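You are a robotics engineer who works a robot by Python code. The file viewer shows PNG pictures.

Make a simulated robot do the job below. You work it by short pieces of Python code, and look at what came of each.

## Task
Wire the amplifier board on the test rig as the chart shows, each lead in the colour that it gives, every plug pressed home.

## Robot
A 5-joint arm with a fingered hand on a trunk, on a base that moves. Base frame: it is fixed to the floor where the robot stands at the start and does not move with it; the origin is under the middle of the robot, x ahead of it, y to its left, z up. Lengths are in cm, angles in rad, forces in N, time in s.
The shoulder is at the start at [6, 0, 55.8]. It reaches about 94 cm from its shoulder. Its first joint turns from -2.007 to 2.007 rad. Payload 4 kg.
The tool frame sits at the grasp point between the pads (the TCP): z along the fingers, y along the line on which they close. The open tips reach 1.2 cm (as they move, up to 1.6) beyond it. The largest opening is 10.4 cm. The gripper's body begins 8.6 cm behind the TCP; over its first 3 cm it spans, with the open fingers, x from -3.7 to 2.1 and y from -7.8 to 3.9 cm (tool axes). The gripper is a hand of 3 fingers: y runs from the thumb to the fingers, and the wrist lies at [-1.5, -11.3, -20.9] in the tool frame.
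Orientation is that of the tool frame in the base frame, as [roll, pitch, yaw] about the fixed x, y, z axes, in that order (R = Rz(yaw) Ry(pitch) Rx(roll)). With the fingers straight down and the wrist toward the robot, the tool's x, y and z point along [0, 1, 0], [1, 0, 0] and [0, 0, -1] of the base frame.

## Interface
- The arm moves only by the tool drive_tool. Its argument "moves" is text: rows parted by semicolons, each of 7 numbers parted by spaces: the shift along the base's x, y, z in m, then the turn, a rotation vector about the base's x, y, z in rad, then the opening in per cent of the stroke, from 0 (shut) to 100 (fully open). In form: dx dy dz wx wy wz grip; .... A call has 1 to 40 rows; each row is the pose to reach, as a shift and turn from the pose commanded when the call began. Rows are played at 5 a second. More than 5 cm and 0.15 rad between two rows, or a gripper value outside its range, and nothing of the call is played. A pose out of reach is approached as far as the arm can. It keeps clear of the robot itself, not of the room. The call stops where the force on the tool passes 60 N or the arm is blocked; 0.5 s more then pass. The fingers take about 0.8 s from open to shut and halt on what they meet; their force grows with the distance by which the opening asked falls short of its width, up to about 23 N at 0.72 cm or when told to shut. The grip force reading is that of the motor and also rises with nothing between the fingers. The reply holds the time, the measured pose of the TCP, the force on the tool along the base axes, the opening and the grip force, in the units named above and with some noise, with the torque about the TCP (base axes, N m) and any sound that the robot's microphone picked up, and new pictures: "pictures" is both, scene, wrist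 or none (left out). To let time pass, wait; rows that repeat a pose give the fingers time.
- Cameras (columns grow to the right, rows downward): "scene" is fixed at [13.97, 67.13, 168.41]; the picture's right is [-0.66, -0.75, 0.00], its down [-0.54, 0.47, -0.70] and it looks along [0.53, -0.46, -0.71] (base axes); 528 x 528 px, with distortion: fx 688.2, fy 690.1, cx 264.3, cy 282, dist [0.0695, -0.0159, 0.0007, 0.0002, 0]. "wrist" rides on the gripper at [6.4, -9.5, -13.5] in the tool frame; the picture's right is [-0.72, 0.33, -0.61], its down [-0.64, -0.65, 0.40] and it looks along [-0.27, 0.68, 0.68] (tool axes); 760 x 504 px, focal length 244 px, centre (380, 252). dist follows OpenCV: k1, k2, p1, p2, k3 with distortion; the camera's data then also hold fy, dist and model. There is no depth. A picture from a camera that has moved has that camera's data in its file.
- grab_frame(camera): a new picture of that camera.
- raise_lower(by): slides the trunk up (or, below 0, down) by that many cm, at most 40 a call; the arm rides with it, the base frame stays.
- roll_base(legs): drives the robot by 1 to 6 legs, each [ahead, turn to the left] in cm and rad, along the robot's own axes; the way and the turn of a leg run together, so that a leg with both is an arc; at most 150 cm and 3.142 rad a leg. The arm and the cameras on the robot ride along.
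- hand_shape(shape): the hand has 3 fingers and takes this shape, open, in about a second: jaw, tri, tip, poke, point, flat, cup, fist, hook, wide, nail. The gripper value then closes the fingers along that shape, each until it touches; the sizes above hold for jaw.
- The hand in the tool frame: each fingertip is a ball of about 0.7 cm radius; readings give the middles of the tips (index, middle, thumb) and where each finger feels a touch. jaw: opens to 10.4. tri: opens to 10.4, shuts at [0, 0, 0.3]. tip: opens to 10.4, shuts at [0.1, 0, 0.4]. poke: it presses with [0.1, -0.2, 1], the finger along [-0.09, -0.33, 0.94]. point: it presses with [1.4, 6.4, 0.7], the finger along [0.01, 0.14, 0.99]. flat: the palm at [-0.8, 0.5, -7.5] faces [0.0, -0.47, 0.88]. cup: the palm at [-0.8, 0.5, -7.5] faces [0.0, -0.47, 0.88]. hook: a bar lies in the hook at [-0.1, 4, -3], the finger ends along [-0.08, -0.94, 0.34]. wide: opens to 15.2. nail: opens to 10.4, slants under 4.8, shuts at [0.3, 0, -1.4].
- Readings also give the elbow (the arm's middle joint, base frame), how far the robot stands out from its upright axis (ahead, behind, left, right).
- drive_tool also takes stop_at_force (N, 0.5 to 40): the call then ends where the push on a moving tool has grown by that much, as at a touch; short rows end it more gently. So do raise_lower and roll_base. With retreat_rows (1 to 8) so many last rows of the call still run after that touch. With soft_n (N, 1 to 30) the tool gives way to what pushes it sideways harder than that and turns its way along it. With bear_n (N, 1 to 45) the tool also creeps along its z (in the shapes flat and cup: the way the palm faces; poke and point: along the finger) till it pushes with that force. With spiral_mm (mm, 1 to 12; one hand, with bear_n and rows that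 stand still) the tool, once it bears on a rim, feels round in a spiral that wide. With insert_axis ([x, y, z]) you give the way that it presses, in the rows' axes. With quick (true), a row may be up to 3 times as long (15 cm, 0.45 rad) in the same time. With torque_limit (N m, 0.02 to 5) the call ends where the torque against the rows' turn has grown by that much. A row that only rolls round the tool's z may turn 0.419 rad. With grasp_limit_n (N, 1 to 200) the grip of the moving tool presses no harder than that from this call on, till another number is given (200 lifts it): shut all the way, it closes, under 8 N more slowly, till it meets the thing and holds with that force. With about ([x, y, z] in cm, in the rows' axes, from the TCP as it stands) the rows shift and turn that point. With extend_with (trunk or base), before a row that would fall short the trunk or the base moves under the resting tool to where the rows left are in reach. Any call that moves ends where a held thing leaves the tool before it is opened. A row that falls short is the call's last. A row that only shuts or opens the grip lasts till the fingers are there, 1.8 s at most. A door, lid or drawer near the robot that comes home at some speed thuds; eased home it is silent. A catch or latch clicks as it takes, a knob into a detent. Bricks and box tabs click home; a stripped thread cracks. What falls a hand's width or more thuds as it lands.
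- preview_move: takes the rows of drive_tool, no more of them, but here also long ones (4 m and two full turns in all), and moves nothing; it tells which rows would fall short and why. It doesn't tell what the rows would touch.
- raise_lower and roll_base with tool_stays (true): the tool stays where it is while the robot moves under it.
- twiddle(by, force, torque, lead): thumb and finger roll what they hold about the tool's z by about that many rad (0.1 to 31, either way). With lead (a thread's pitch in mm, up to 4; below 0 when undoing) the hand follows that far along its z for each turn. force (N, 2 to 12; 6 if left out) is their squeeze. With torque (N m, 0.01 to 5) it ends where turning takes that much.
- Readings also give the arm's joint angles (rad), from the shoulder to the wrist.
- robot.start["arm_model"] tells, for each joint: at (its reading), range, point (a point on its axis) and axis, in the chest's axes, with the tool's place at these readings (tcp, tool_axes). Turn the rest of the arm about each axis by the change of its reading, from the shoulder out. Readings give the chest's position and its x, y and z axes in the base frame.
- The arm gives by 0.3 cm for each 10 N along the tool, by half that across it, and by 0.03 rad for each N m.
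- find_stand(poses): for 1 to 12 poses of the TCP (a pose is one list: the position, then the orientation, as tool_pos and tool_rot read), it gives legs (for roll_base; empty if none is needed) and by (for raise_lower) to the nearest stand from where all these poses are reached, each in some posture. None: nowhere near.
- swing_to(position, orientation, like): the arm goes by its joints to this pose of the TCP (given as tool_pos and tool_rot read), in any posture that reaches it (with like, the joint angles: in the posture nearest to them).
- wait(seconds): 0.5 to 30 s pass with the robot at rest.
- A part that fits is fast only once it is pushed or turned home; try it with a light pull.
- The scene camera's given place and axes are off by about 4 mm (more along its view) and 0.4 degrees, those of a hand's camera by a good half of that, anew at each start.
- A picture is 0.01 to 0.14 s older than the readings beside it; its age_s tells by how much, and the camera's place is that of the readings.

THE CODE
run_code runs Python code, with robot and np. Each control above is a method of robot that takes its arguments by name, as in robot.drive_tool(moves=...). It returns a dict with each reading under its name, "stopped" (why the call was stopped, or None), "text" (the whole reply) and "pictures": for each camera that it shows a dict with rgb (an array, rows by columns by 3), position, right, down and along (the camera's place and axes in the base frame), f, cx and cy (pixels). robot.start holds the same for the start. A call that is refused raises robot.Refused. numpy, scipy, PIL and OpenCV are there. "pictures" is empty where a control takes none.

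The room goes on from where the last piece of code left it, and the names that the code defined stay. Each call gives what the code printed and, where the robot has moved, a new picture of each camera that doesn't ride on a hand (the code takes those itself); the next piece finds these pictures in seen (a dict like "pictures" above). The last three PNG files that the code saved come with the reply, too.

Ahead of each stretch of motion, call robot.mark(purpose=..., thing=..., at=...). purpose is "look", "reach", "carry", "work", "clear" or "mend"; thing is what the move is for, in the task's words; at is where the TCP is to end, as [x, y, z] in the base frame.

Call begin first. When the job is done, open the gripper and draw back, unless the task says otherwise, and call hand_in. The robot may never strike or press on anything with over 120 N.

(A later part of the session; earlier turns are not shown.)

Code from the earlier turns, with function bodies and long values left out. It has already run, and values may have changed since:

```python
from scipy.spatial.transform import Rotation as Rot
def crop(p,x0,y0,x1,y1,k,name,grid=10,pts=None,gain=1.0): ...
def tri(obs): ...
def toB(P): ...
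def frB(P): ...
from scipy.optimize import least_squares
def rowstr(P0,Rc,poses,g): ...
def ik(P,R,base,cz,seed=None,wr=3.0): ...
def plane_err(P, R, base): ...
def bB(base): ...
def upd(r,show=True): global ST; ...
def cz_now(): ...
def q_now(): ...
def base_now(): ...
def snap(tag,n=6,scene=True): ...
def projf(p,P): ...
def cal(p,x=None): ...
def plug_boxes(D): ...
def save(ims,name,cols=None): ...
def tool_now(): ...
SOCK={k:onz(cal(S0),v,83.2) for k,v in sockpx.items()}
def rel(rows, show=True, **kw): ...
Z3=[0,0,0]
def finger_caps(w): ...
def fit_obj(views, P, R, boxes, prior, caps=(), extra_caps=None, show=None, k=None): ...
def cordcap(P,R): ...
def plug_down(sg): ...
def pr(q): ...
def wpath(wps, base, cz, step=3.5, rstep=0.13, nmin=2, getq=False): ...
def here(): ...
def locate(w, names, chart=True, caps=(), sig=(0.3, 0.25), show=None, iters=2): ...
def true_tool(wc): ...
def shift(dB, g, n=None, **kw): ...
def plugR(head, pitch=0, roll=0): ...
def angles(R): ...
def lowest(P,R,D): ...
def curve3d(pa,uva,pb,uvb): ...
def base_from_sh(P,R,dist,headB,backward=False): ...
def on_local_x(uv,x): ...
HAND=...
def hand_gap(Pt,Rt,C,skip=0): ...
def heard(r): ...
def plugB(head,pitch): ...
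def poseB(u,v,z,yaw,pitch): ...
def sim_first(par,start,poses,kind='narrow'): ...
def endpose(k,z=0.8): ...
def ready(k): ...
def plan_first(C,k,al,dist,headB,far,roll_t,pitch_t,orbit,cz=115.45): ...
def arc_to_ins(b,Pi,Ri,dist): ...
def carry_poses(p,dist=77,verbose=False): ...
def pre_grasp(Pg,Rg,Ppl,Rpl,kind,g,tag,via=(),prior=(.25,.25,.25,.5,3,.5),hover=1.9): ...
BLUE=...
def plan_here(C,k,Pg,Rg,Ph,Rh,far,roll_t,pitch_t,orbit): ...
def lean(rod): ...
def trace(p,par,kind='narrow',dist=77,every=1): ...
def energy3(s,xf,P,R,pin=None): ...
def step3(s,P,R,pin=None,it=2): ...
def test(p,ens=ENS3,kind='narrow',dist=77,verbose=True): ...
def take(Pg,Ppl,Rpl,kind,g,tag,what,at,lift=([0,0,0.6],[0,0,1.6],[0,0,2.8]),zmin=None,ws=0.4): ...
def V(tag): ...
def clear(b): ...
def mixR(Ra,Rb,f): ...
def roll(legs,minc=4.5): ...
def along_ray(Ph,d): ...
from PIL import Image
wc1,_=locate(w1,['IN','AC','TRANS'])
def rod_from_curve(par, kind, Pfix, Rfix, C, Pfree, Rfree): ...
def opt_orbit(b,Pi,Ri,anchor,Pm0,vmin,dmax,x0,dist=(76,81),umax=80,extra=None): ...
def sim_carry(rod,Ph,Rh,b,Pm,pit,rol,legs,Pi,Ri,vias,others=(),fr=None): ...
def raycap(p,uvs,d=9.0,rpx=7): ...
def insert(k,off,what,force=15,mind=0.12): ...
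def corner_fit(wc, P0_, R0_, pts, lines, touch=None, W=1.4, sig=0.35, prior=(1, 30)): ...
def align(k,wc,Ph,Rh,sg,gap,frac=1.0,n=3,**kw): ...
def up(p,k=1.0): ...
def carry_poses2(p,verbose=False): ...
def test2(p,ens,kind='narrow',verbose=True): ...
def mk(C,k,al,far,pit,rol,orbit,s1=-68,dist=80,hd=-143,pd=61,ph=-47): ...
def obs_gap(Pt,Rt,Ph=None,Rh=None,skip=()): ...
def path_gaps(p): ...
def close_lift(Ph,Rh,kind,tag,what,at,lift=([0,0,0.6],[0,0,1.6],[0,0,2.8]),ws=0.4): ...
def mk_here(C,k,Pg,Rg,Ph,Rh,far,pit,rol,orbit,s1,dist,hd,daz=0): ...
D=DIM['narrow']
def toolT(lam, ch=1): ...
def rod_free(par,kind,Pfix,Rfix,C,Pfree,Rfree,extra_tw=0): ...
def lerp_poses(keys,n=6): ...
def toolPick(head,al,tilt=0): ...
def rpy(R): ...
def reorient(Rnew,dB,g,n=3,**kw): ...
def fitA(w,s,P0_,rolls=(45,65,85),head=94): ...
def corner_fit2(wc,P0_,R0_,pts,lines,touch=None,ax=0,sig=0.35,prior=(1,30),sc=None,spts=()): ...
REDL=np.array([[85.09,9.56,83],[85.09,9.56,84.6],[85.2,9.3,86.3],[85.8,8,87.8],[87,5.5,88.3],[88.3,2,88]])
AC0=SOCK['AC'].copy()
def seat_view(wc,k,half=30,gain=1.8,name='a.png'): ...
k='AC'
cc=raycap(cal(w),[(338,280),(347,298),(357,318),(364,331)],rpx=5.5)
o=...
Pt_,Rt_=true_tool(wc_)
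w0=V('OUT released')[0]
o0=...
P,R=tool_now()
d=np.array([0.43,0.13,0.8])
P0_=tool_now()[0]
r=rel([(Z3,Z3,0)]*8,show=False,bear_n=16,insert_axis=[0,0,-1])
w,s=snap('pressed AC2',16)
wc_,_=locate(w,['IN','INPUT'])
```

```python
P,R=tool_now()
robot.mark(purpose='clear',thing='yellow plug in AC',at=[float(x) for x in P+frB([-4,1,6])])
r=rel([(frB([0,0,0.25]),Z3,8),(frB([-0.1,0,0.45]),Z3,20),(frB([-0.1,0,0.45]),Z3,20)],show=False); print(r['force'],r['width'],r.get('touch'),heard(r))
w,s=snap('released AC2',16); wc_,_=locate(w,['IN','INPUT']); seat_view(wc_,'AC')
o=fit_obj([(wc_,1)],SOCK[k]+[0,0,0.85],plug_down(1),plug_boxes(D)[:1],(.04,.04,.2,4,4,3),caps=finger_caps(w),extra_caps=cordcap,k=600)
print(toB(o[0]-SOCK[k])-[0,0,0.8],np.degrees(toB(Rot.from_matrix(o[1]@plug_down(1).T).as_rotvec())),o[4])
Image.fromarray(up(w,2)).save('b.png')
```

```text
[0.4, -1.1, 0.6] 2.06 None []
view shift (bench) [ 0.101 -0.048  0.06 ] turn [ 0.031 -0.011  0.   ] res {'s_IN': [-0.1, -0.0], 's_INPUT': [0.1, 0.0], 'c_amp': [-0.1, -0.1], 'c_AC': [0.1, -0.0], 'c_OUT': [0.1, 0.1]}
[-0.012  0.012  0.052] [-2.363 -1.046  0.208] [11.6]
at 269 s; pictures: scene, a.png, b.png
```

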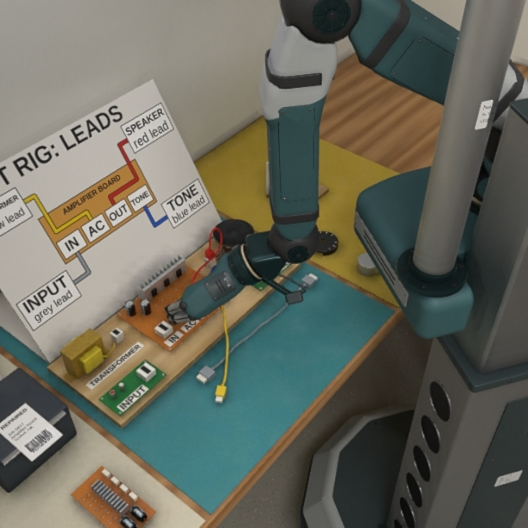

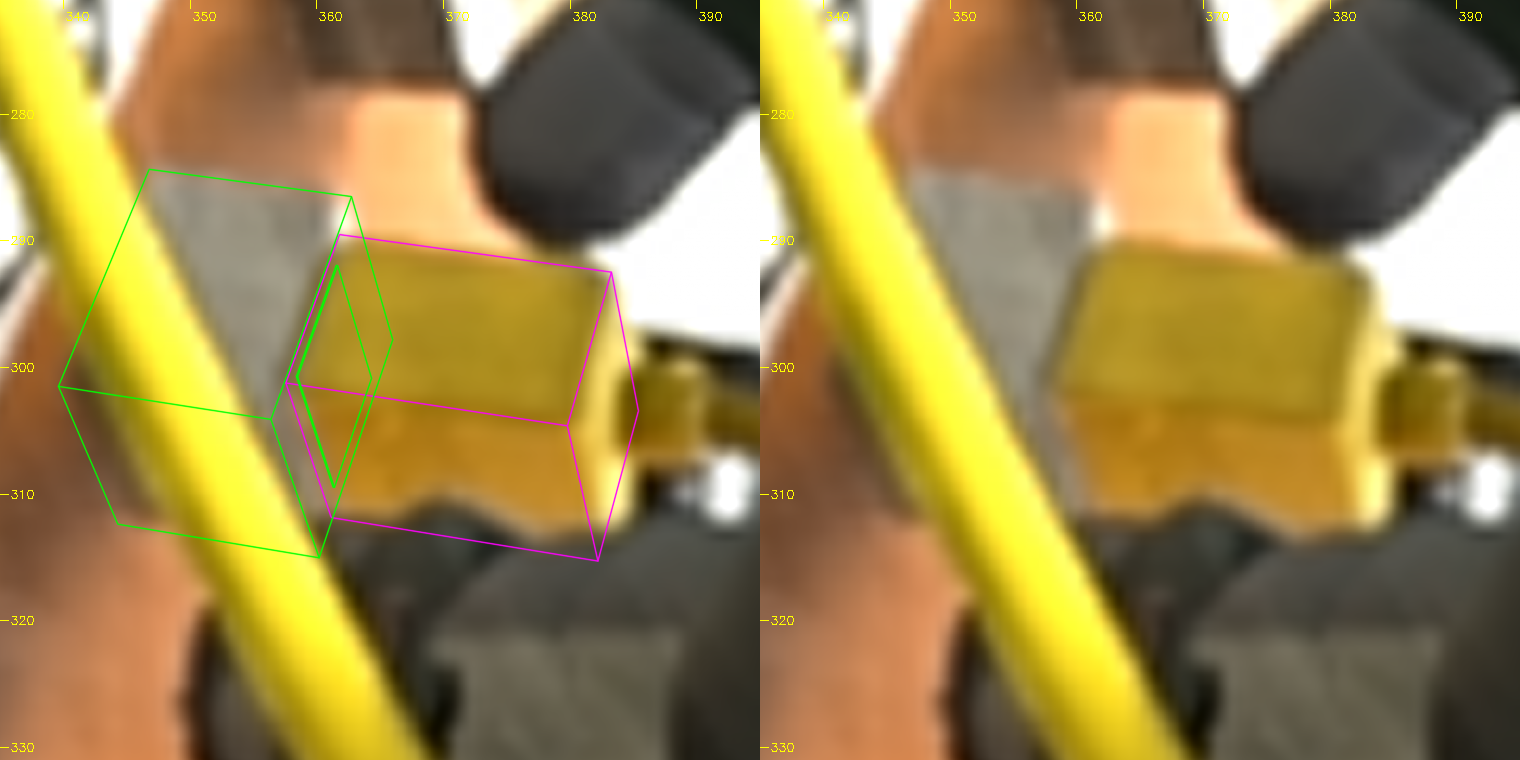

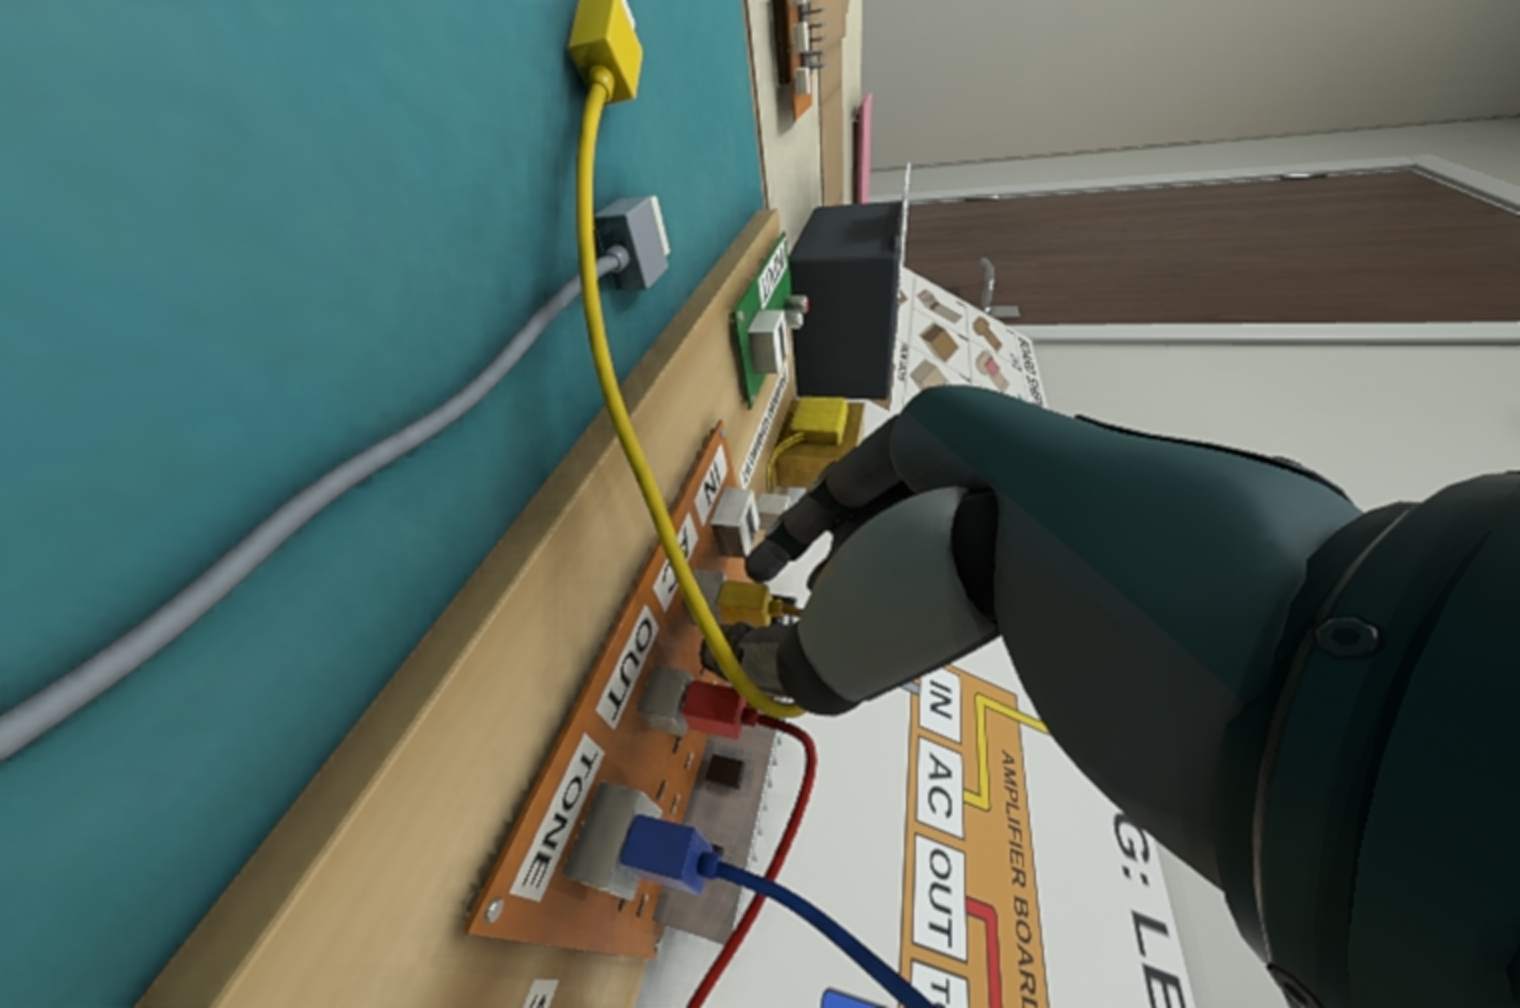

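```python
SOCK['AC']=AC0
shift([[-0.8,0.1,0.8],[-2,0.4,2.1],[-3.3,0.9,3.6],[-4.4,1.5,5.2],[-5,2,6.6]],22,show=False,stop_at_force=4); print(ST['stopped'],ST['force'],ST.get('touch'),heard(ST))
w,s=snap('after AC',10)
Image.fromarray(up(w,2)).save('a.png')
_=crop(s,150,270,330,450,6,'b.png')
```

```text
None [-0.2, -0.2, -0.1] None []
at 273 s; pictures: scene, a.png, b.png
```

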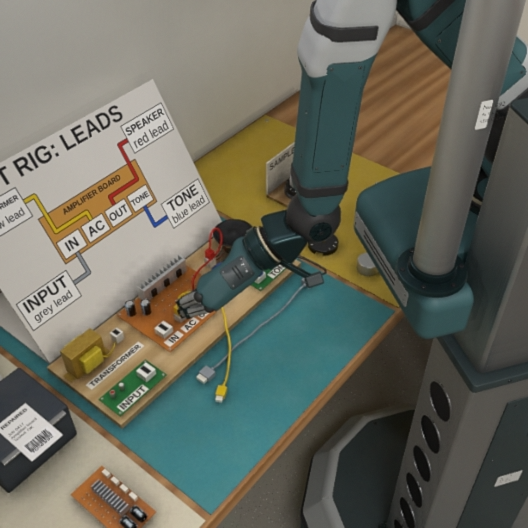

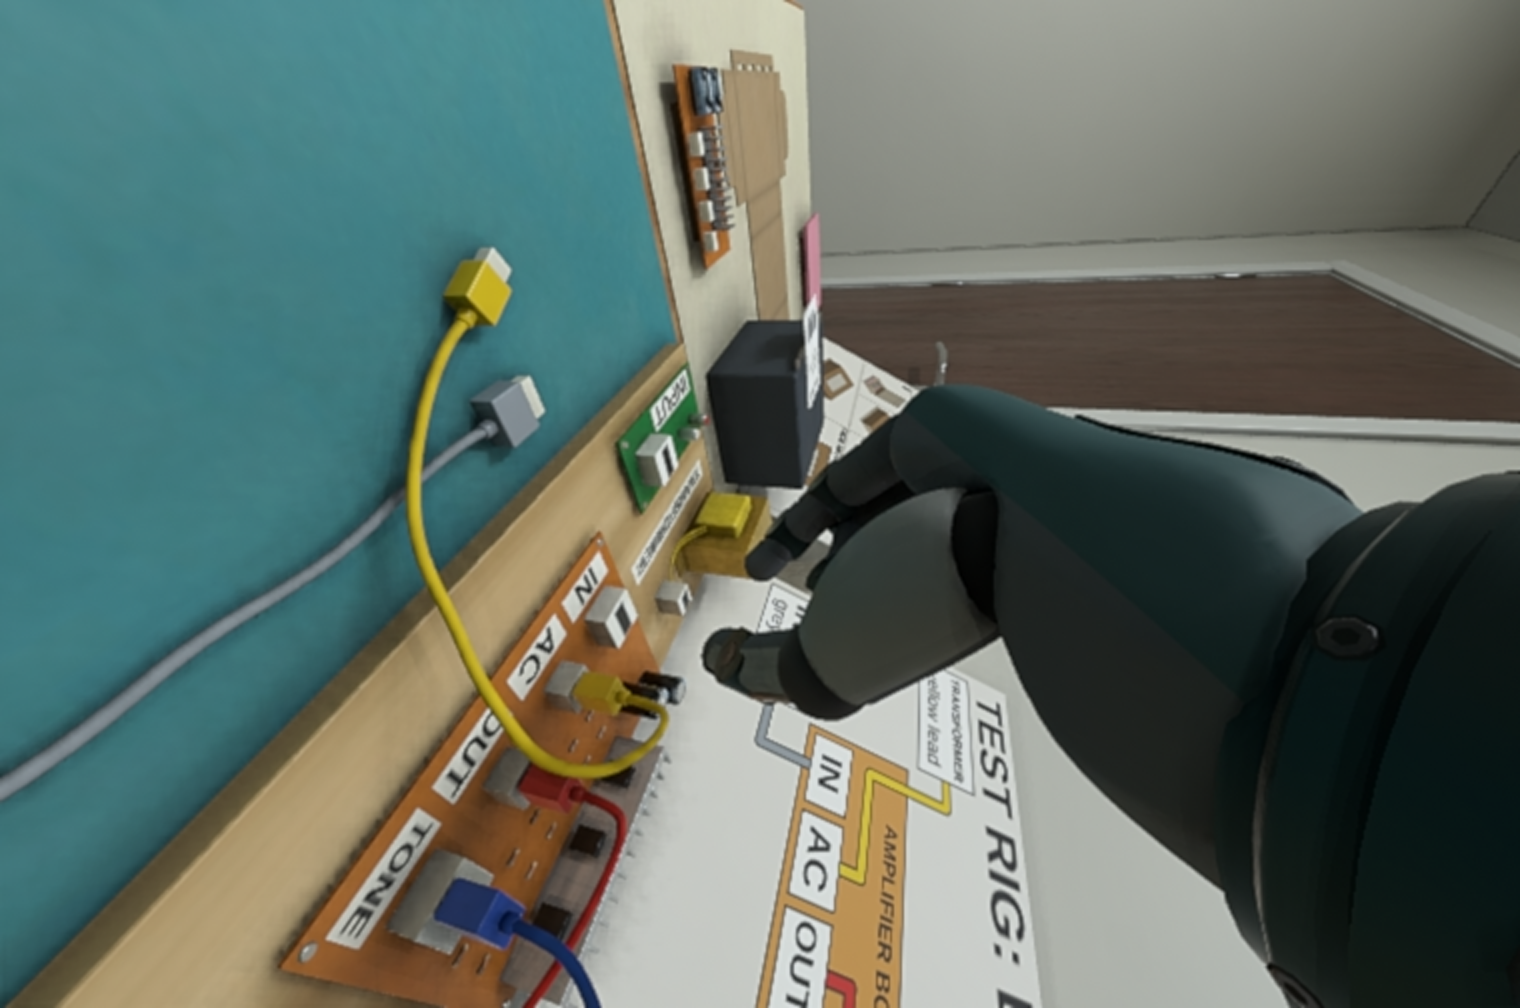

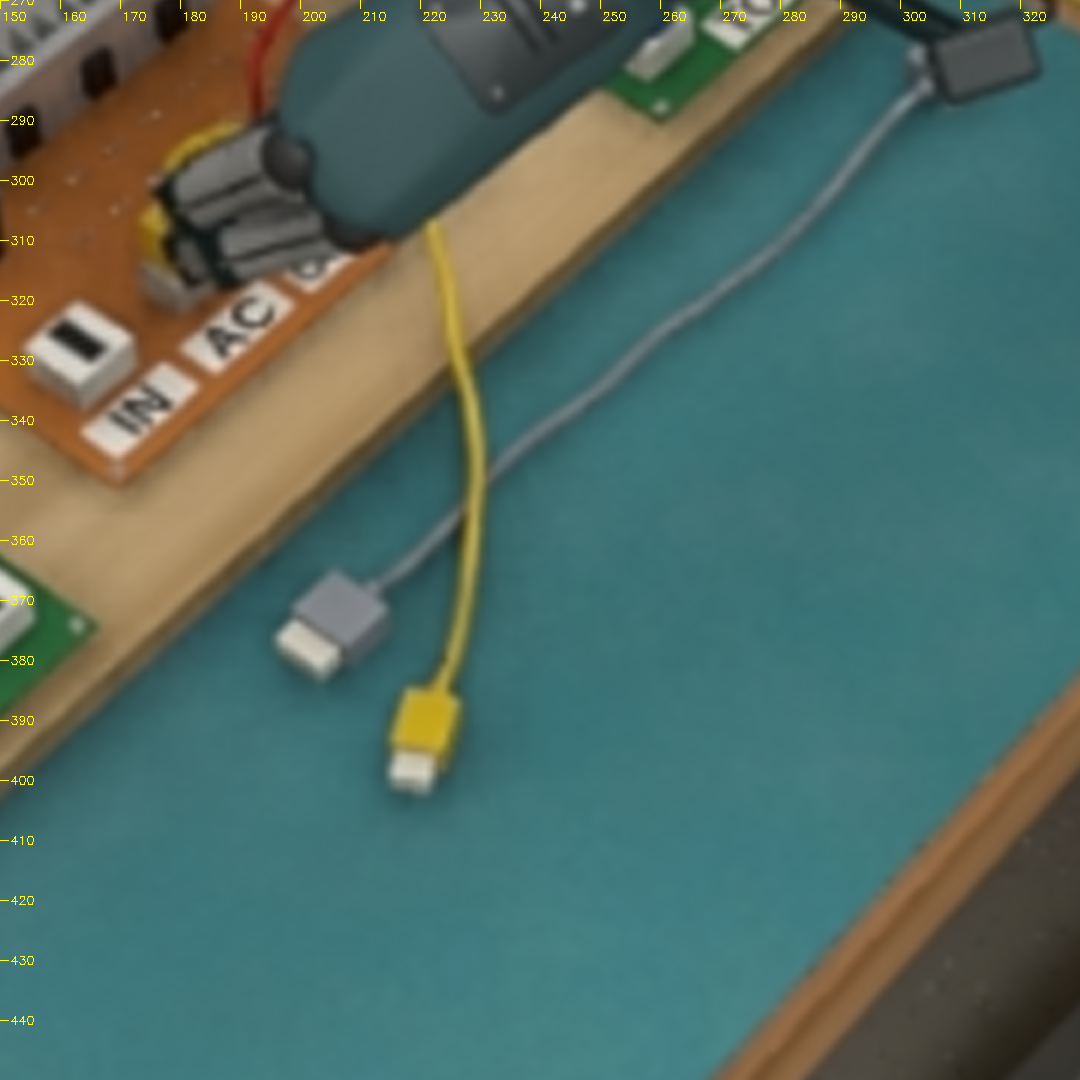

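```python
wcB,_=locate(w,['IN','INPUT','TRANS'])
t=tri([(wcB,(240,145)),(cal(s),(221,390.5))]); print(toB(t[0]),t[1]); res_=[]
for roll_ in (0,-20,20):
  for pt in (0,12):
    o=fit_obj([(wcB,1),(cal(s),1)],t[0]-[0,0,0.3],plugR(np.radians(118),np.radians(pt),np.radians(roll_)),plug_boxes(D),(.3,.3,.3,8,8,12),extra_caps=cordcap,k=550)
    print(roll_,pt,toB(o[0]),angles(o[1]).round(1),round(lowest(o[0],o[1],D),2),o[4]); res_.append((sum(o[4]),o))
o=min(res_,key=lambda x:x[0])[1]; save(o[5],'a.png'); PB2,RB2=o[0],o[1]
uvw=[(235,158),(225,172),(213,195),(207,225),(207,260),(215,290),(228,320),(245,350),(265,374),(285,385),(305,385),(322,376),(333,362),(328,353),(315,350)]
uvs=[(223.5,384),(226.5,375),(228.5,362),(229.5,348),(228,336),(225,322),(222,308)]
cv=curve3d(cal(s),uvs,wcB,uvw)
for c in cv: print(c[0].round(1),round(c[1],2))
```

```text
view shift (bench) [ 0.066 -0.016 -0.067] turn [-0.006  0.041  0.017] res {'s_IN': [-0.3, -0.1], 's_INPUT': [0.0, -0.0], 's_TRANS': [0.3, 0.2], 'c_RIG': [-0.0, -0.0], 'c_yl': [-0.2, -0.0], 'c_IN': [0.1, 0.0], 'c_AC': [0.1, 0.0]}
[70.416 19.526 80.862] [array([0.3, 0.3]), array([0.1, 0.1])]
0 0 [70.506 19.608 80.592] [117.9  -0.5  -1.1] 80.07 [11.7, 12.2]
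0 12 [70.506 19.603 80.592] [118.2  -0.9  -0.9] 80.07 [9.8, 12.2]
-20 0 [70.503 19.608 80.591] [117.7  -0.4  -1.2] 80.07 [11.7, 12.1]
-20 12 [70.507 19.603 80.592] [118.   -0.7  -0.9] 80.07 [9.7, 12.1]
20 0 [70.514 19.641 80.562] [118.   -1.1  -1.2] 80.03 [11.7, 12.5]
20 12 [70.51  19.616 80.58 ] [118.1  -0.8  -1. ] 80.06 [9.8, 12.2]
[70.9 18.5 81. ] 0.6
[71.8 16.7 80.7] 0.2
[73.2 14.7 80.8] 0.4
[74.5 12.9 81.6] 0.5
[75.9 11.6 82.4] 0.0
[77.5 10.4 83.6] 0.0
[79.   9.4 85.1] 0.2
at 273 s; pictures: a.png
```

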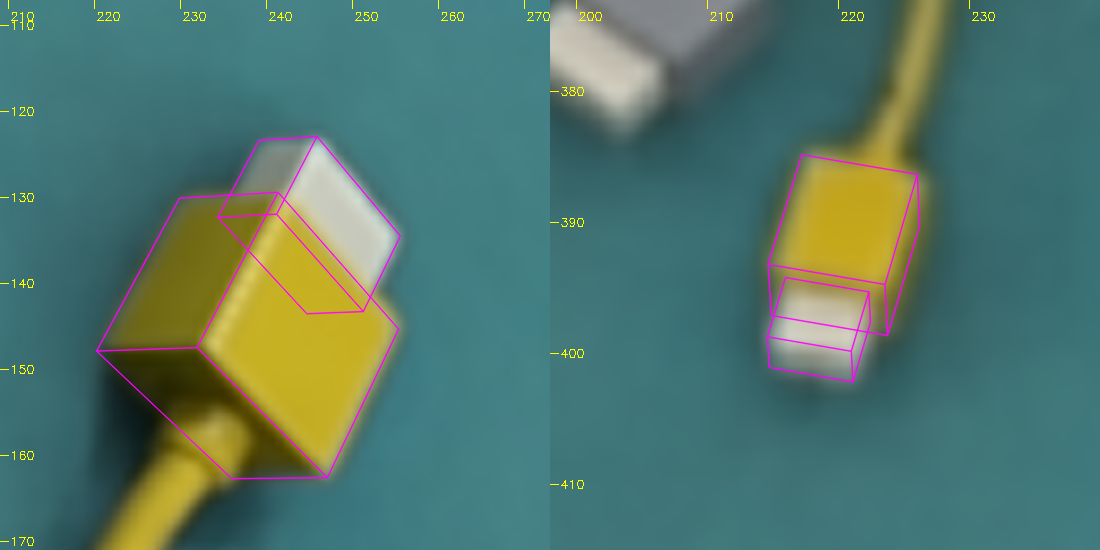

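```python
YEL=np.array([c[0] for c in cv]+[[81,9.2,86.6],[83,10.2,87.6],[84.6,12,87.2],[85.1,13.3,85.2]])
b=base_now(); cz=cz_now()
def best_head(P,al):
    r_=least_squares(lambda x:[plane_err(P,toolPick(x[0],al),b)],[np.radians(100)]); return r_.x[0]
for P_ in ([70.5,19.3,81.2],[72.6,20.8,81.2]):
    for al in (50,53):
        hd=best_head(frB(P_),np.radians(al)); Rg=toolPick(hd,np.radians(al)); q=ik(frB(P_),Rg,b,cz); q2=ik(frB(P_)+[0,0,2],Rg,b,cz)
        print(P_,al,'head %.1f'%np.degrees(hd),q[0].round(2),round(q[1],3),q2[0].round(2),round(q2[1],3),hand_gap(frB(P_),Rg,YEL[1:]),hand_gap(frB(P_),Rg,BLUE))
for al in (50,53):
  for dist in (82,84):
    p_=plan_first([67.87,20.88],'TRANS',al,61,-47,[64,40,88],-0.45,2.42,[]); bb=base_from_sh(p_['Pi'],p_['Ri'],dist,-130); g=obs_gap(p_['Pi']-[0,0,1.1],p_['Ri'])
    print(al,dist,bB(bb).round(1),clear(bb).round(1),ik(p_['Pi'],p_['Ri'],bb,cz)[0].round(2),{k:round(v,1) for k,v in g.items() if v<4})
```

```text
[70.5, 19.3, 81.2] 50 head 102.0 [-1.59  1.07  2.37 -1.33  1.1 ] 0.0 [-1.59  1.    2.42 -1.3   1.1 ] 0.0 (np.float64(1.0), 5) (np.float64(8.6), 8)
[70.5, 19.3, 81.2] 53 head 100.8 [-1.59  1.1   2.37 -1.4   1.14] 0.0 [-1.59  1.03  2.41 -1.37  1.14] 0.0 (np.float64(0.8), 5) (np.float64(8.9), 8)
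[72.6, 20.8, 81.2] 50 head 100.8 [-1.57  1.06  2.32 -1.26  1.1 ] 0.0 [-1.57  0.99  2.36 -1.23  1.1 ] 0.0 (np.float64(1.6), 5) (np.float64(7.6), 8)
[72.6, 20.8, 81.2] 53 head 99.6 [-1.57  1.09  2.31 -1.33  1.14] 0.0 [-1.57  1.02  2.35 -1.3   1.14] 0.0 (np.float64(1.4), 5) (np.float64(7.8), 8)
50 82 [  34.6   81.3 -130. ] [  2.3 122.7  -1.1 104.2] [-1.56  1.28  0.98 -0.03 -0.95] {'printer': 2.3, 'label': 3.1, 'trafo': -0.3, 'caps': 3.7, 'inputb': 3.2}
50 84 [  33.    82.6 -130. ] [  3.9 124.    0.5 105.4] [-1.56  1.36  0.81  0.06 -0.95] {'printer': 2.3, 'label': 3.1, 'trafo': -0.3, 'caps': 3.7, 'inputb': 3.2}
53 82 [  32.9   79.1 -130. ] [  4.  120.5   0.7 102. ] [-1.6   1.28  0.95  0.03 -0.9 ] {'printer': 3.0, 'label': 3.9, 'trafo': -0.1, 'caps': 3.7, 'inputb': 3.3}
53 84 [  31.3   80.3 -130. ] [  5.6 121.7   2.2 103.2] [-1.6   1.37  0.77  0.12 -0.9 ] {'printer': 3.0, 'label': 3.9, 'trafo': -0.1, 'caps': 3.7, 'inputb': 3.3}
at 273 s; pictures: none, as the robot has not moved
```

```python
print([l for l in robot.start['text'].split('\n') if 'stands' in l])
al=np.radians(57)
P1=frB([70.55,19.3,81.25]); P2=frB([72.45,21.2,81.25])
for P_ in (P1,P2):
    hd=best_head(P_,al); Rg=toolPick(hd,al); q=ik(P_,Rg,b,cz); print('head %.1f'%np.degrees(hd),q[0].round(2),hand_gap(P_,Rg,YEL[1:]),hand_gap(P_,Rg,BLUE),[(i,round(toB(P_+Rg@np.array(x[k]))[2]-x[2],1)) for i,x in enumerate(HAND) for k in (0,1) if toB(P_+Rg@np.array(x[k]))[2]-x[2]<83])
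Rg1=toolPick(best_head(P1,al),al); qg=ik(P1+[0,0,2.2],Rg1,b,cz)[0]; a1,r1=pr(qg); h=here()
W=[(frB([75.5,19,89.5]),h[1]+(a1-h[1])*0.5,h[2]+(r1-h[2])*0.55),(frB([71.5,19.6,86]),a1,h[2]+(r1-h[2])*0.95),(P1+[0,0,2.2],a1,r1)]
ps,qs=wpath([h]+W,b,cz,getq=True); print(len(ps),max(q[2] for q in qs),[hand_gap(*p_,YEL[1:])[0] for p_ in ps],min(hand_gap(*p_,BLUE)[0] for p_ in ps))
print(robot.preview_move(moves=rowstr(*tool_now(),ps,24))['text'])
```

```text
['stands out: [28.6, 28.6, 32.6, 32.6]']
head 99.4 [-1.59  1.15  2.35 -1.48  1.2 ] (np.float64(0.6), 5) (np.float64(9.2), 8) [(0, np.float64(80.4)), (2, np.float64(80.3)), (2, np.float64(82.5)), (3, np.float64(82.0)), (4, np.float64(81.6)), (5, np.float64(81.5)), (5, np.float64(81.6)), (6, np.float64(81.5)), (7, np.float64(82.9)), (8, np.float64(83.0))]
head 98.7 [-1.58  1.13  2.29 -1.4   1.2 ] (np.float64(1.3), 5) (np.float64(8.3), 8) [(0, np.float64(80.4)), (2, np.float64(80.3)), (2, np.float64(82.5)), (3, np.float64(82.0)), (4, np.float64(81.6)), (5, np.float64(81.5)), (5, np.float64(81.6)), (6, np.float64(81.5)), (7, np.float64(82.9)), (8, np.float64(83.0))]
20 2.470133320725374 [np.float64(4.8), np.float64(5.1), np.float64(5.6), np.float64(6.1), np.float64(6.6), np.float64(7.2), np.float64(7.6), np.float64(7.8), np.float64(7.9), np.float64(7.8), np.float64(7.5), np.float64(7.1), np.float64(6.8), np.float64(6.5), np.float64(6.1), np.float64(5.7), np.float64(5.4), np.float64(5.0), np.float64(4.3), np.float64(2.7)] 6.8
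would fall short: row 18, 19, 20 (row 18: the arm would meet the robot's body; short by 0.3 cm and 0.035 rad; the last pose is in reach with the trunk moved by 5.0 cm; with extend_with the robot looks for a place from which the rows are in reach)
fingertips at the last pose, as now bent (base frame): [[67.9, 32.0, 83.1], [67.2, 26.7, 85.2], [64.2, 30.6, 83.2]]
at 273 s; pictures: scene
```

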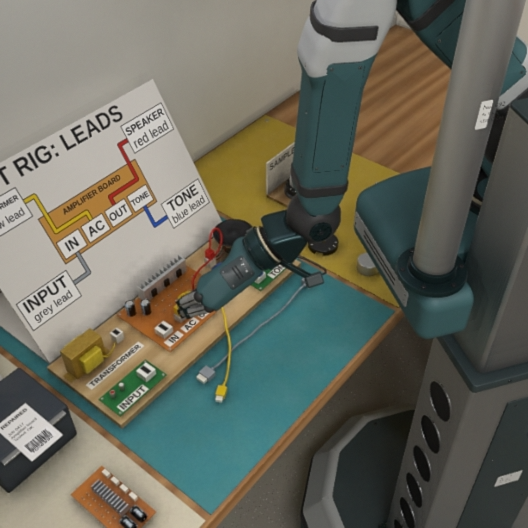

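```python
for al_ in (57,54,51):
  for P_ in (P1,P2):
    a_=np.radians(al_); Rg=toolPick(best_head(P_,a_),a_); qg=ik(P_,Rg,b,cz)[0]
    ps=wpath([h]+W[:2]+[(P_,)+pr(qg)],b,cz)
    print(al_,toB(P_),robot.preview_move(moves=rowstr(*tool_now(),ps,24))['text'].split('\n')[0])
```

```text
57 [70.55 19.3  81.25] would fall short: row 19, 20, 21, 22 (row 19: the arm would meet the robot's body; short by 0.6 cm and 0.052 rad; another posture of the arm reaches the last pose; with extend_with the robot looks for a place from which the rows are in reach)
57 [72.45 21.2  81.25] would fall short: row 19 (row 19: the arm would meet the robot's body; short by 0.8 cm and 0.087 rad; another posture of the arm reaches the last pose; with extend_with the robot looks for a place from which the rows are in reach)
54 [70.55 19.3  81.25] would fall short: row 20, 21, 22, 23 (row 20: the arm would meet the robot's body; short by 0.9 cm and 0.052 rad; another posture of the arm reaches the last pose; with extend_with the robot looks for a place from which the rows are in reach)
54 [72.45 21.2  81.25] would fall short: row 19, 20 (row 19: the arm would meet the robot's body; short by 0.4 cm and 0.035 rad; another posture of the arm reaches the last pose; with extend_with the robot looks for a place from which the rows are in reach)
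51 [70.55 19.3  81.25] would fall short: row 22, 23, 24 (row 22: the arm would meet the robot's body; short by 1.1 cm and 0.035 rad; another posture of the arm reaches the last pose; with extend_with the robot looks for a place from which the rows are in reach)
51 [72.45 21.2  81.25] would fall short: row 20, 21 (row 20: the arm would meet the robot's body; short by 0.8 cm and 0.052 rad; another posture of the arm reaches the last pose; with extend_with the robot looks for a place from which the rows are in reach)
at 273 s; pictures: scene
```

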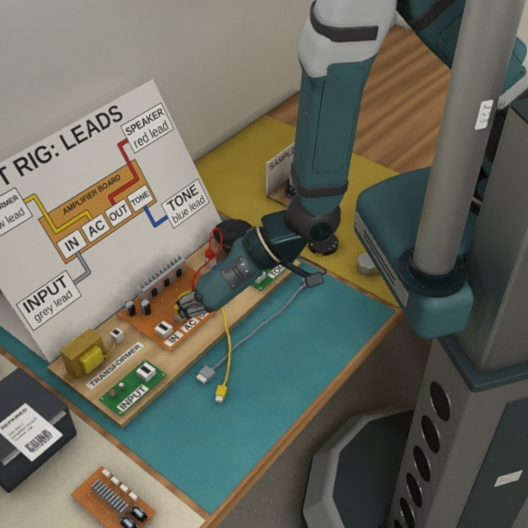

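```python
import inspect
import dis
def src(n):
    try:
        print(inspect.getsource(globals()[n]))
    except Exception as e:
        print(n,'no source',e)
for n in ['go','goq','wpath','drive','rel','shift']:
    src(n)
```

```text
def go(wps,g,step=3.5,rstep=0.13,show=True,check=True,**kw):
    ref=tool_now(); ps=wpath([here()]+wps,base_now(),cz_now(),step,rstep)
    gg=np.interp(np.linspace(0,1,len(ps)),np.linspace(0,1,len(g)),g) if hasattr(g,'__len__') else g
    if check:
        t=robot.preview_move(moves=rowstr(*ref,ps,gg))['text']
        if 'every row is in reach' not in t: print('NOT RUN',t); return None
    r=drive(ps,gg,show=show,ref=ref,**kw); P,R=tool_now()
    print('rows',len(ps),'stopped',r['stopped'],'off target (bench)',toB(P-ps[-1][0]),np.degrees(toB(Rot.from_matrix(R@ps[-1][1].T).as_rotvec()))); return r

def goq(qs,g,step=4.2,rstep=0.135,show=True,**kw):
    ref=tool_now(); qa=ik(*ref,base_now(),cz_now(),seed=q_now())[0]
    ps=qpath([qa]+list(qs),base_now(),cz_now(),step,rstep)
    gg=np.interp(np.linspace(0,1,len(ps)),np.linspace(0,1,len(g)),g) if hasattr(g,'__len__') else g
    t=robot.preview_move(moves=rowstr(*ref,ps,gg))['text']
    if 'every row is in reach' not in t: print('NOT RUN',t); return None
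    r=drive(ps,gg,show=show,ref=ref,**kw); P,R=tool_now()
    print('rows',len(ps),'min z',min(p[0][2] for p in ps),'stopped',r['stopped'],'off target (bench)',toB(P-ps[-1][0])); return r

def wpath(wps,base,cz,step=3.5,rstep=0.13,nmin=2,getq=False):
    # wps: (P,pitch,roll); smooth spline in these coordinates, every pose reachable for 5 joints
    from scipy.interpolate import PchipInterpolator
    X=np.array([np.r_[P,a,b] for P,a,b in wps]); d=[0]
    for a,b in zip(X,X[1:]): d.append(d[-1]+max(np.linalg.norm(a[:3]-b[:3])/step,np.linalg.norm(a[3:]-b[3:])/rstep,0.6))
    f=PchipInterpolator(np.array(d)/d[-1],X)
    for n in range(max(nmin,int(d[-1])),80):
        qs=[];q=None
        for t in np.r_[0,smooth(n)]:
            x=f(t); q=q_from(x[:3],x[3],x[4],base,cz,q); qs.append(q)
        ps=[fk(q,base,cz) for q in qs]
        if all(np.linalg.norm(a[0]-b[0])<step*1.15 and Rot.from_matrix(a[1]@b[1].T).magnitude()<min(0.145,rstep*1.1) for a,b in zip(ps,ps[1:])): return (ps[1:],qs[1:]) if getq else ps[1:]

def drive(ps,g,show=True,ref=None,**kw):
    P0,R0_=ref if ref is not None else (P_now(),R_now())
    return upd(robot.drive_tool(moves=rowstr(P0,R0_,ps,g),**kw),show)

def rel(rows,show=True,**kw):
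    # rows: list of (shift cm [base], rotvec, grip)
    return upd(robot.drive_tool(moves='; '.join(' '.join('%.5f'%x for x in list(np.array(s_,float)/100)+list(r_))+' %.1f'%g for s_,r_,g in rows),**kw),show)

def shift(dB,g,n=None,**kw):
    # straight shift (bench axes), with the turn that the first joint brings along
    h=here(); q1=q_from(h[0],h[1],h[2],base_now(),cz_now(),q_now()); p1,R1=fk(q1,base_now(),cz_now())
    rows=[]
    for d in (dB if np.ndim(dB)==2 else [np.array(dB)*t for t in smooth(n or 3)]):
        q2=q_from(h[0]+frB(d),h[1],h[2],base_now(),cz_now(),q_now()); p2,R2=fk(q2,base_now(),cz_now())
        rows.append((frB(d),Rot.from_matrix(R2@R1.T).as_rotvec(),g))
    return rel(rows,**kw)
at 273 s; pictures: none, as the robot has not moved
```

```python
w,s=snap('c0',6)
from PIL import Image
Image.fromarray(np.clip(up(w,1.6)*1.0,0,255).astype(np.uint8) if isinstance(up(w,1.6),np.ndarray) else np.array(up(w,1.6))).save('a.png') if False else None
print(type(up(w,1.6)))
print(type(w), list(w.keys()))
print(base_now(), bB(base_now()), cz_now(), q_now(), here())
```

```text
<class 'numpy.ndarray'>
<class 'dict'> ['position', 'right', 'down', 'along', 'f', 'cx', 'cy', 'age_s', 'rgb', 'tag', 'P', 'R', 'q', 'base', 'tips']
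[46.95  -9.33  -0.417] [ 44.707 -17.107 -33.604] 115.36 [-1.501  0.606  2.47  -0.941 -0.929] (array([76.012, 28.601, 90.74 ]), np.float64(2.1336040024943252), np.float64(-0.9298956686739867))
at 273 s; pictures: none, as the robot has not moved
```

```python
Image.fromarray(up(w,1.7)).save('a.png')
c=projf(cal(s),frB([78,10,81]))[0]; print(c)
crop(s,int(c[0]-110),int(c[1]-110),int(c[0]+110),int(c[1]+110),4.5,'b.png',grid=20,gain=1.3)
Image.fromarray(up(s,1.7)).save('c.png')
print(ST['text'])
```

```text
[225.364 329.488]
t: 272.7
tool_pos: [75.94, 28.58, 90.73]
tool_rot: [3.029, 0.743, -3.009]
force: [-0.2, -0.2, -0.1]
torque: [0.01, -0.02, -0.01]
width: 2.56
gripper_force: 0.1
shape: tip
fingertips: [[-0.03, 1.89, 0.47], [-0.92, -0.38, -4.75], [-0.01, -1.98, 0.35]]
joint angles: [-1.501, 0.606, 0.0, 2.47, 0.0, -0.941, -0.929]
elbow: [62.81, 7.77, 141.25]
joints allow a turn about the tool's z of: [0.0, 0.0]
trunk travel left (down, up): [-66.8, 32.2]
robot x, y, heading: [46.72, -9.16, -0.416]
stands out: [28.6, 28.6, 49.5, 32.6]
chest position: [46.95, -9.33, 115.36]
chest axes: [[0.9142, -0.4052, 0.0], [0.4052, 0.9142, -0.0004], [0.0001, 0.0003, 1.0]]
at 273 s; pictures: a.png, b.png, c.png
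```

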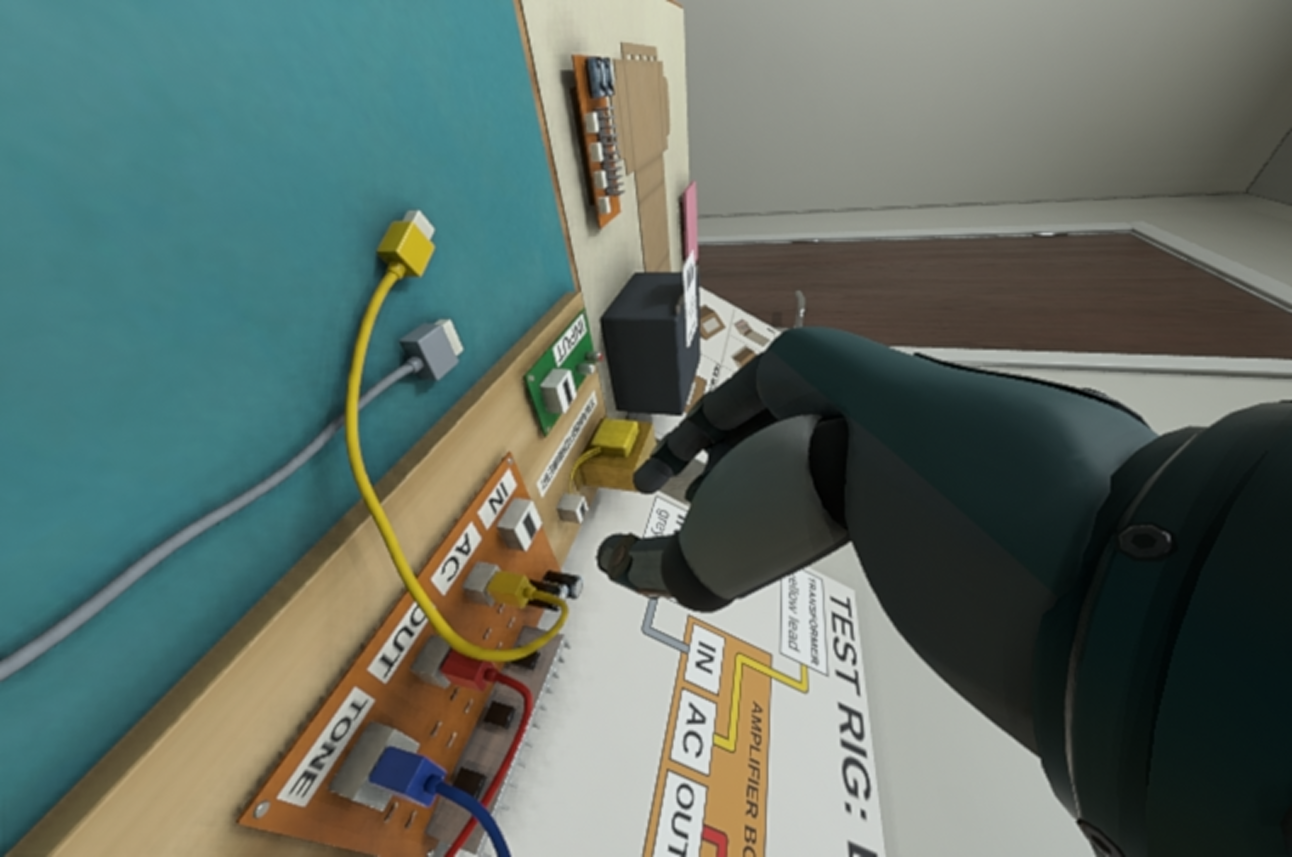

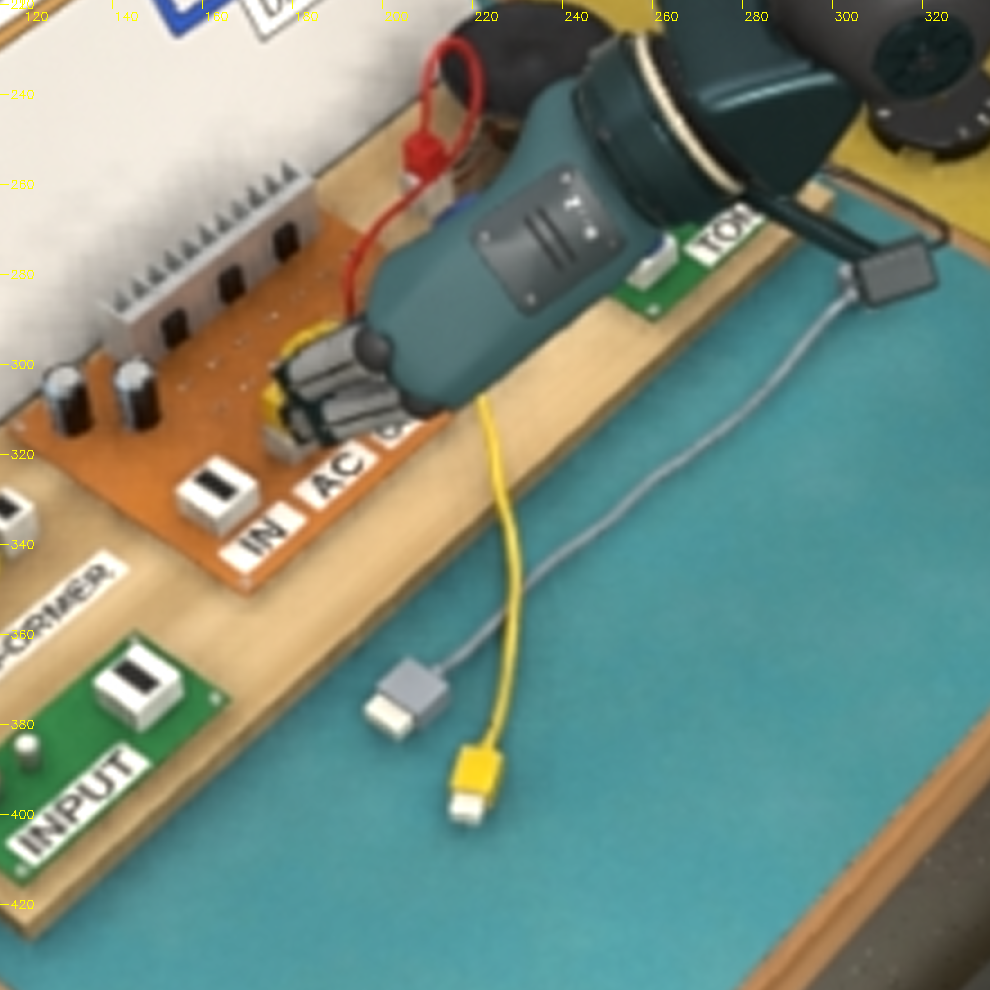

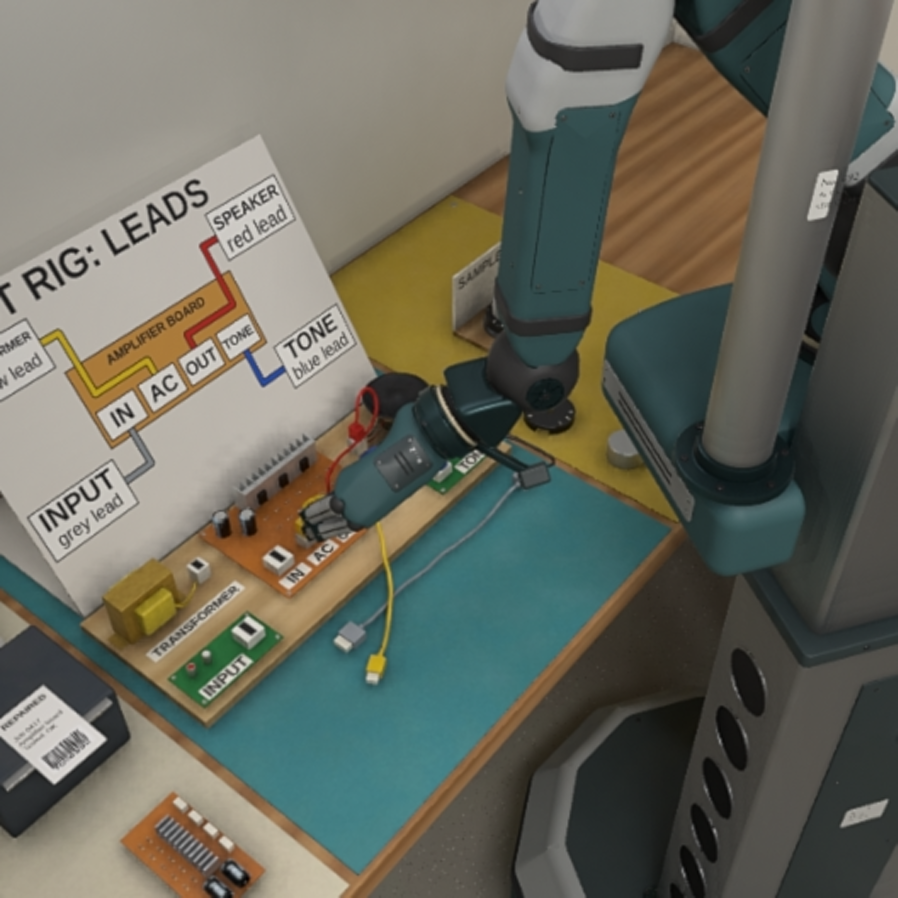

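```python
b=base_now(); cz=cz_now(); h=here()
print(toB(P1),toB(P2), P1, P2)
P1b=frB([70.55,19.3,81.25]); P2b=frB([72.45,21.2,81.25])
def prev_at(poses,dz,g=24):
    ref=tool_now(); ps=[(P-[0,0,dz],R) for P,R in poses]
    return robot.preview_move(moves=rowstr(*ref,ps,g))['text']
for al in (57,60,63):
    a=np.radians(al)
    h1=best_head(P1b,a); h2=best_head(P2b,a)
    R1=toolPick(h1,a); R2=toolPick(h2,a)
    for dz in (3,5,7):
        q1=ik(P1b,R1,b,cz+dz); q2=ik(P2b,R2,b,cz+dz)
        ps=[(P1b+[0,0,5],R1),(P1b+[0,0,2],R1),(P1b,R1),(P2b,R2)]
        print(al,dz,np.degrees([h1,h2]).round(1),q1[0].round(2),q2[0].round(2),prev_at(ps,dz)[:300].replace('\n',' | '))
    print(hand_gap(P1b,R1,YEL[::-1] if False else YEL), hand_gap(P2b,R2,YEL))
print(np.round(YEL,1))
```

```text
[70.55 19.3  81.25] [72.45 21.2  81.25] [66.29  30.911 81.25 ] [67.842 33.104 81.25 ]
57 3 [99.4 98.7] [-1.59  1.25  2.28 -1.51  1.2 ] [-1.58  1.23  2.22 -1.43  1.2 ] would fall short: row 1 (row 1: the arm can't take that pose from this posture; short by 10.3 cm and 1.745 rad; another posture of the arm reaches the last pose; with extend_with the robot looks for a place from which the rows are in reach) | fingertips at the last pose, as now bent (base frame): [[69
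57 5 [99.4 98.7] [-1.59  1.31  2.23 -1.52  1.2 ] [-1.58  1.29  2.17 -1.44  1.2 ] would fall short: row 1 (row 1: the arm can't take that pose from this posture; short by 11.4 cm and 1.745 rad; another posture of the arm reaches the last pose; with extend_with the robot looks for a place from which the rows are in reach) | fingertips at the last pose, as now bent (base frame): [[69
57 7 [99.4 98.7] [-1.59  1.37  2.18 -1.53  1.2 ] [-1.58  1.35  2.12 -1.45  1.2 ] would fall short: row 1 (row 1: the arm can't take that pose from this posture; short by 12.6 cm and 1.745 rad; another posture of the arm reaches the last pose; with extend_with the robot looks for a place from which the rows are in reach) | fingertips at the last pose, as now bent (base frame): [[69
(np.float64(0.6), 5) (np.float64(0.6), 2)
60 3 [98.5 97.8] [-1.59  1.28  2.27 -1.57  1.24] [-1.58  1.26  2.21 -1.49  1.24] would fall short: row 1 (row 1: the arm can't take that pose from this posture; short by 10.7 cm and 1.85 rad; another posture of the arm reaches the last pose; with extend_with the robot looks for a place from which the rows are in reach) | fingertips at the last pose, as now bent (base frame): [[69.
60 5 [98.5 97.8] [-1.59  1.34  2.21 -1.58  1.24] [-1.58  1.32  2.16 -1.5   1.24] would fall short: row 1 (row 1: the arm can't take that pose from this posture; short by 11.8 cm and 1.85 rad; another posture of the arm reaches the last pose; with extend_with the robot looks for a place from which the rows are in reach) | fingertips at the last pose, as now bent (base frame): [[69.
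60 7 [98.5 97.8] [-1.59  1.41  2.16 -1.58  1.24] [-1.58  1.38  2.1  -1.5   1.24] would fall short: row 1 (row 1: the arm can't take that pose from this posture; short by 13.1 cm and 1.85 rad; another posture of the arm reaches the last pose; with extend_with the robot looks for a place from which the rows are in reach) | fingertips at the last pose, as now bent (base frame): [[69.
(np.float64(0.3), 5) (np.float64(0.5), 2)
63 3 [97.7 97. ] [-1.59  1.32  2.25 -1.62  1.27] [-1.58  1.29  2.19 -1.54  1.27] would fall short: row 1, 2 (row 1: the arm can't take that pose from this posture; short by 11.2 cm and 1.99 rad; another posture of the arm reaches the last pose; with extend_with the robot looks for a place from which the rows are in reach) | fingertips at the last pose, as now bent (base frame): [[
63 5 [97.7 97. ] [-1.59  1.38  2.19 -1.63  1.27] [-1.58  1.36  2.14 -1.55  1.27] would fall short: row 1 (row 1: the arm can't take that pose from this posture; short by 12.4 cm and 1.99 rad; another posture of the arm reaches the last pose; with extend_with the robot looks for a place from which the rows are in reach) | fingertips at the last pose, as now bent (base frame): [[69.
63 7 [97.7 97. ] [-1.59  1.44  2.14 -1.63  1.27] [-1.58  1.42  2.08 -1.56  1.27] would fall short: row 1 (row 1: the arm can't take that pose from this posture; short by 13.7 cm and 1.99 rad; another posture of the arm reaches the last pose; with extend_with the robot looks for a place from which the rows are in reach) | fingertips at the last pose, as now bent (base frame): [[69.
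(np.float64(0.1), 5) (np.float64(0.4), 7)
[[70.9 18.5 81. ]
 [71.8 16.7 80.7]
 [73.2 14.7 80.8]
 [74.5 12.9 81.6]
 [75.9 11.6 82.4]
 [77.5 10.4 83.6]
 [79.   9.4 85.1]
 [81.   9.2 86.6]
 [83.  10.2 87.6]
 [84.6 12.  87.2]
 [85.1 13.3 85.2]]
at 273 s; pictures: scene
```

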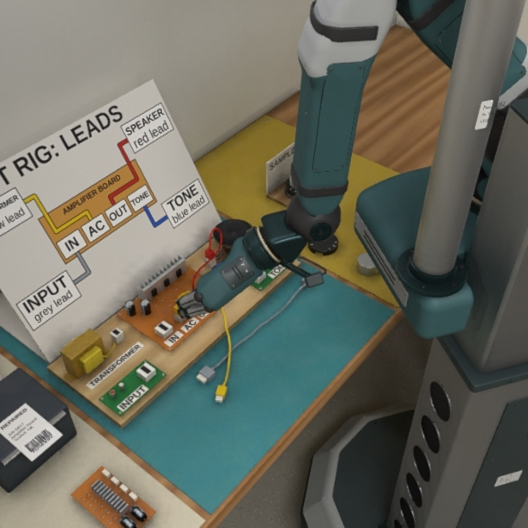

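```python
def emu(dz,al=57):
    a=np.radians(al); R1=toolPick(best_head(P1b,a),a); R2=toolPick(best_head(P2b,a),a)
    q1=ik(P1b,R1,b,cz+dz)[0]; q2=ik(P2b,R2,b,cz+dz)[0]
    h0=(h[0]+[0,0,dz],)+h[1:]
    W=[h0,(frB([74.5,19.5,91]),2.1,0.3),(P1b+[0,0,5],)+pr(q1),(P1b+[0,0,1.9],)+pr(q1)]
    ps=wpath(W,b,cz+dz,3.5,0.13)
    ps2=wpath([W[-1],(P1b,)+pr(q1),(P2b,)+pr(q2),(P2b-[0,0,0.4],)+pr(q2)],b,cz+dz,1.0,0.13)
    allp=ps+ps2
    print(dz,len(allp),prev_at(allp[:40],dz).split('\n')[0][:400])
    print('  gaps yel',min(hand_gap(*x,YEL) for x in ps),'red',min(hand_gap(*x,REDL) for x in allp),'blue',min(hand_gap(*x,BLUE) for x in allp))
for dz in (0,2,3,4,5,6): emu(dz)
```

```text
0 35 would fall short: row 20, 21, 22, 23, 24, 25, 26, 27, 28, 29, 30, 31 (row 20: the arm would meet the robot's body; short by 0.5 cm and 0.07 rad; another posture of the arm reaches the last pose; with extend_with the robot looks for a place from which the rows are in reach)
  gaps yel (np.float64(1.6), 0) red (np.float64(7.4), 2) blue (np.float64(7.2), 3)
2 35 would fall short: row 20, 21, 22, 23, 24, 25, 26, 27, 28, 29, 30, 31 (row 20: the arm would meet the robot's body; short by 0.5 cm and 0.07 rad; another posture of the arm reaches the last pose; with extend_with the robot looks for a place from which the rows are in reach)
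  gaps yel (np.float64(1.6), 0) red (np.float64(8.2), 7) blue (np.float64(7.7), 3)
3 35 would fall short: row 20, 21, 22, 23, 24, 25, 26, 27, 28, 29, 30 (row 20: the arm would meet the robot's body; short by 0.5 cm and 0.07 rad; another posture of the arm reaches the last pose; with extend_with the robot looks for a place from which the rows are in reach)
  gaps yel (np.float64(1.6), 0) red (np.float64(8.2), 7) blue (np.float64(7.8), 8)
4 35 every row is in reach
  gaps yel (np.float64(1.6), 0) red (np.float64(8.2), 7) blue (np.float64(7.8), 8)
5 35 every row is in reach
  gaps yel (np.float64(1.6), 0) red (np.float64(8.2), 7) blue (np.float64(7.8), 8)
6 35 every row is in reach
  gaps yel (np.float64(1.6), 0) red (np.float64(8.2), 7) blue (np.float64(7.8), 8)
at 273 s; pictures: scene
```

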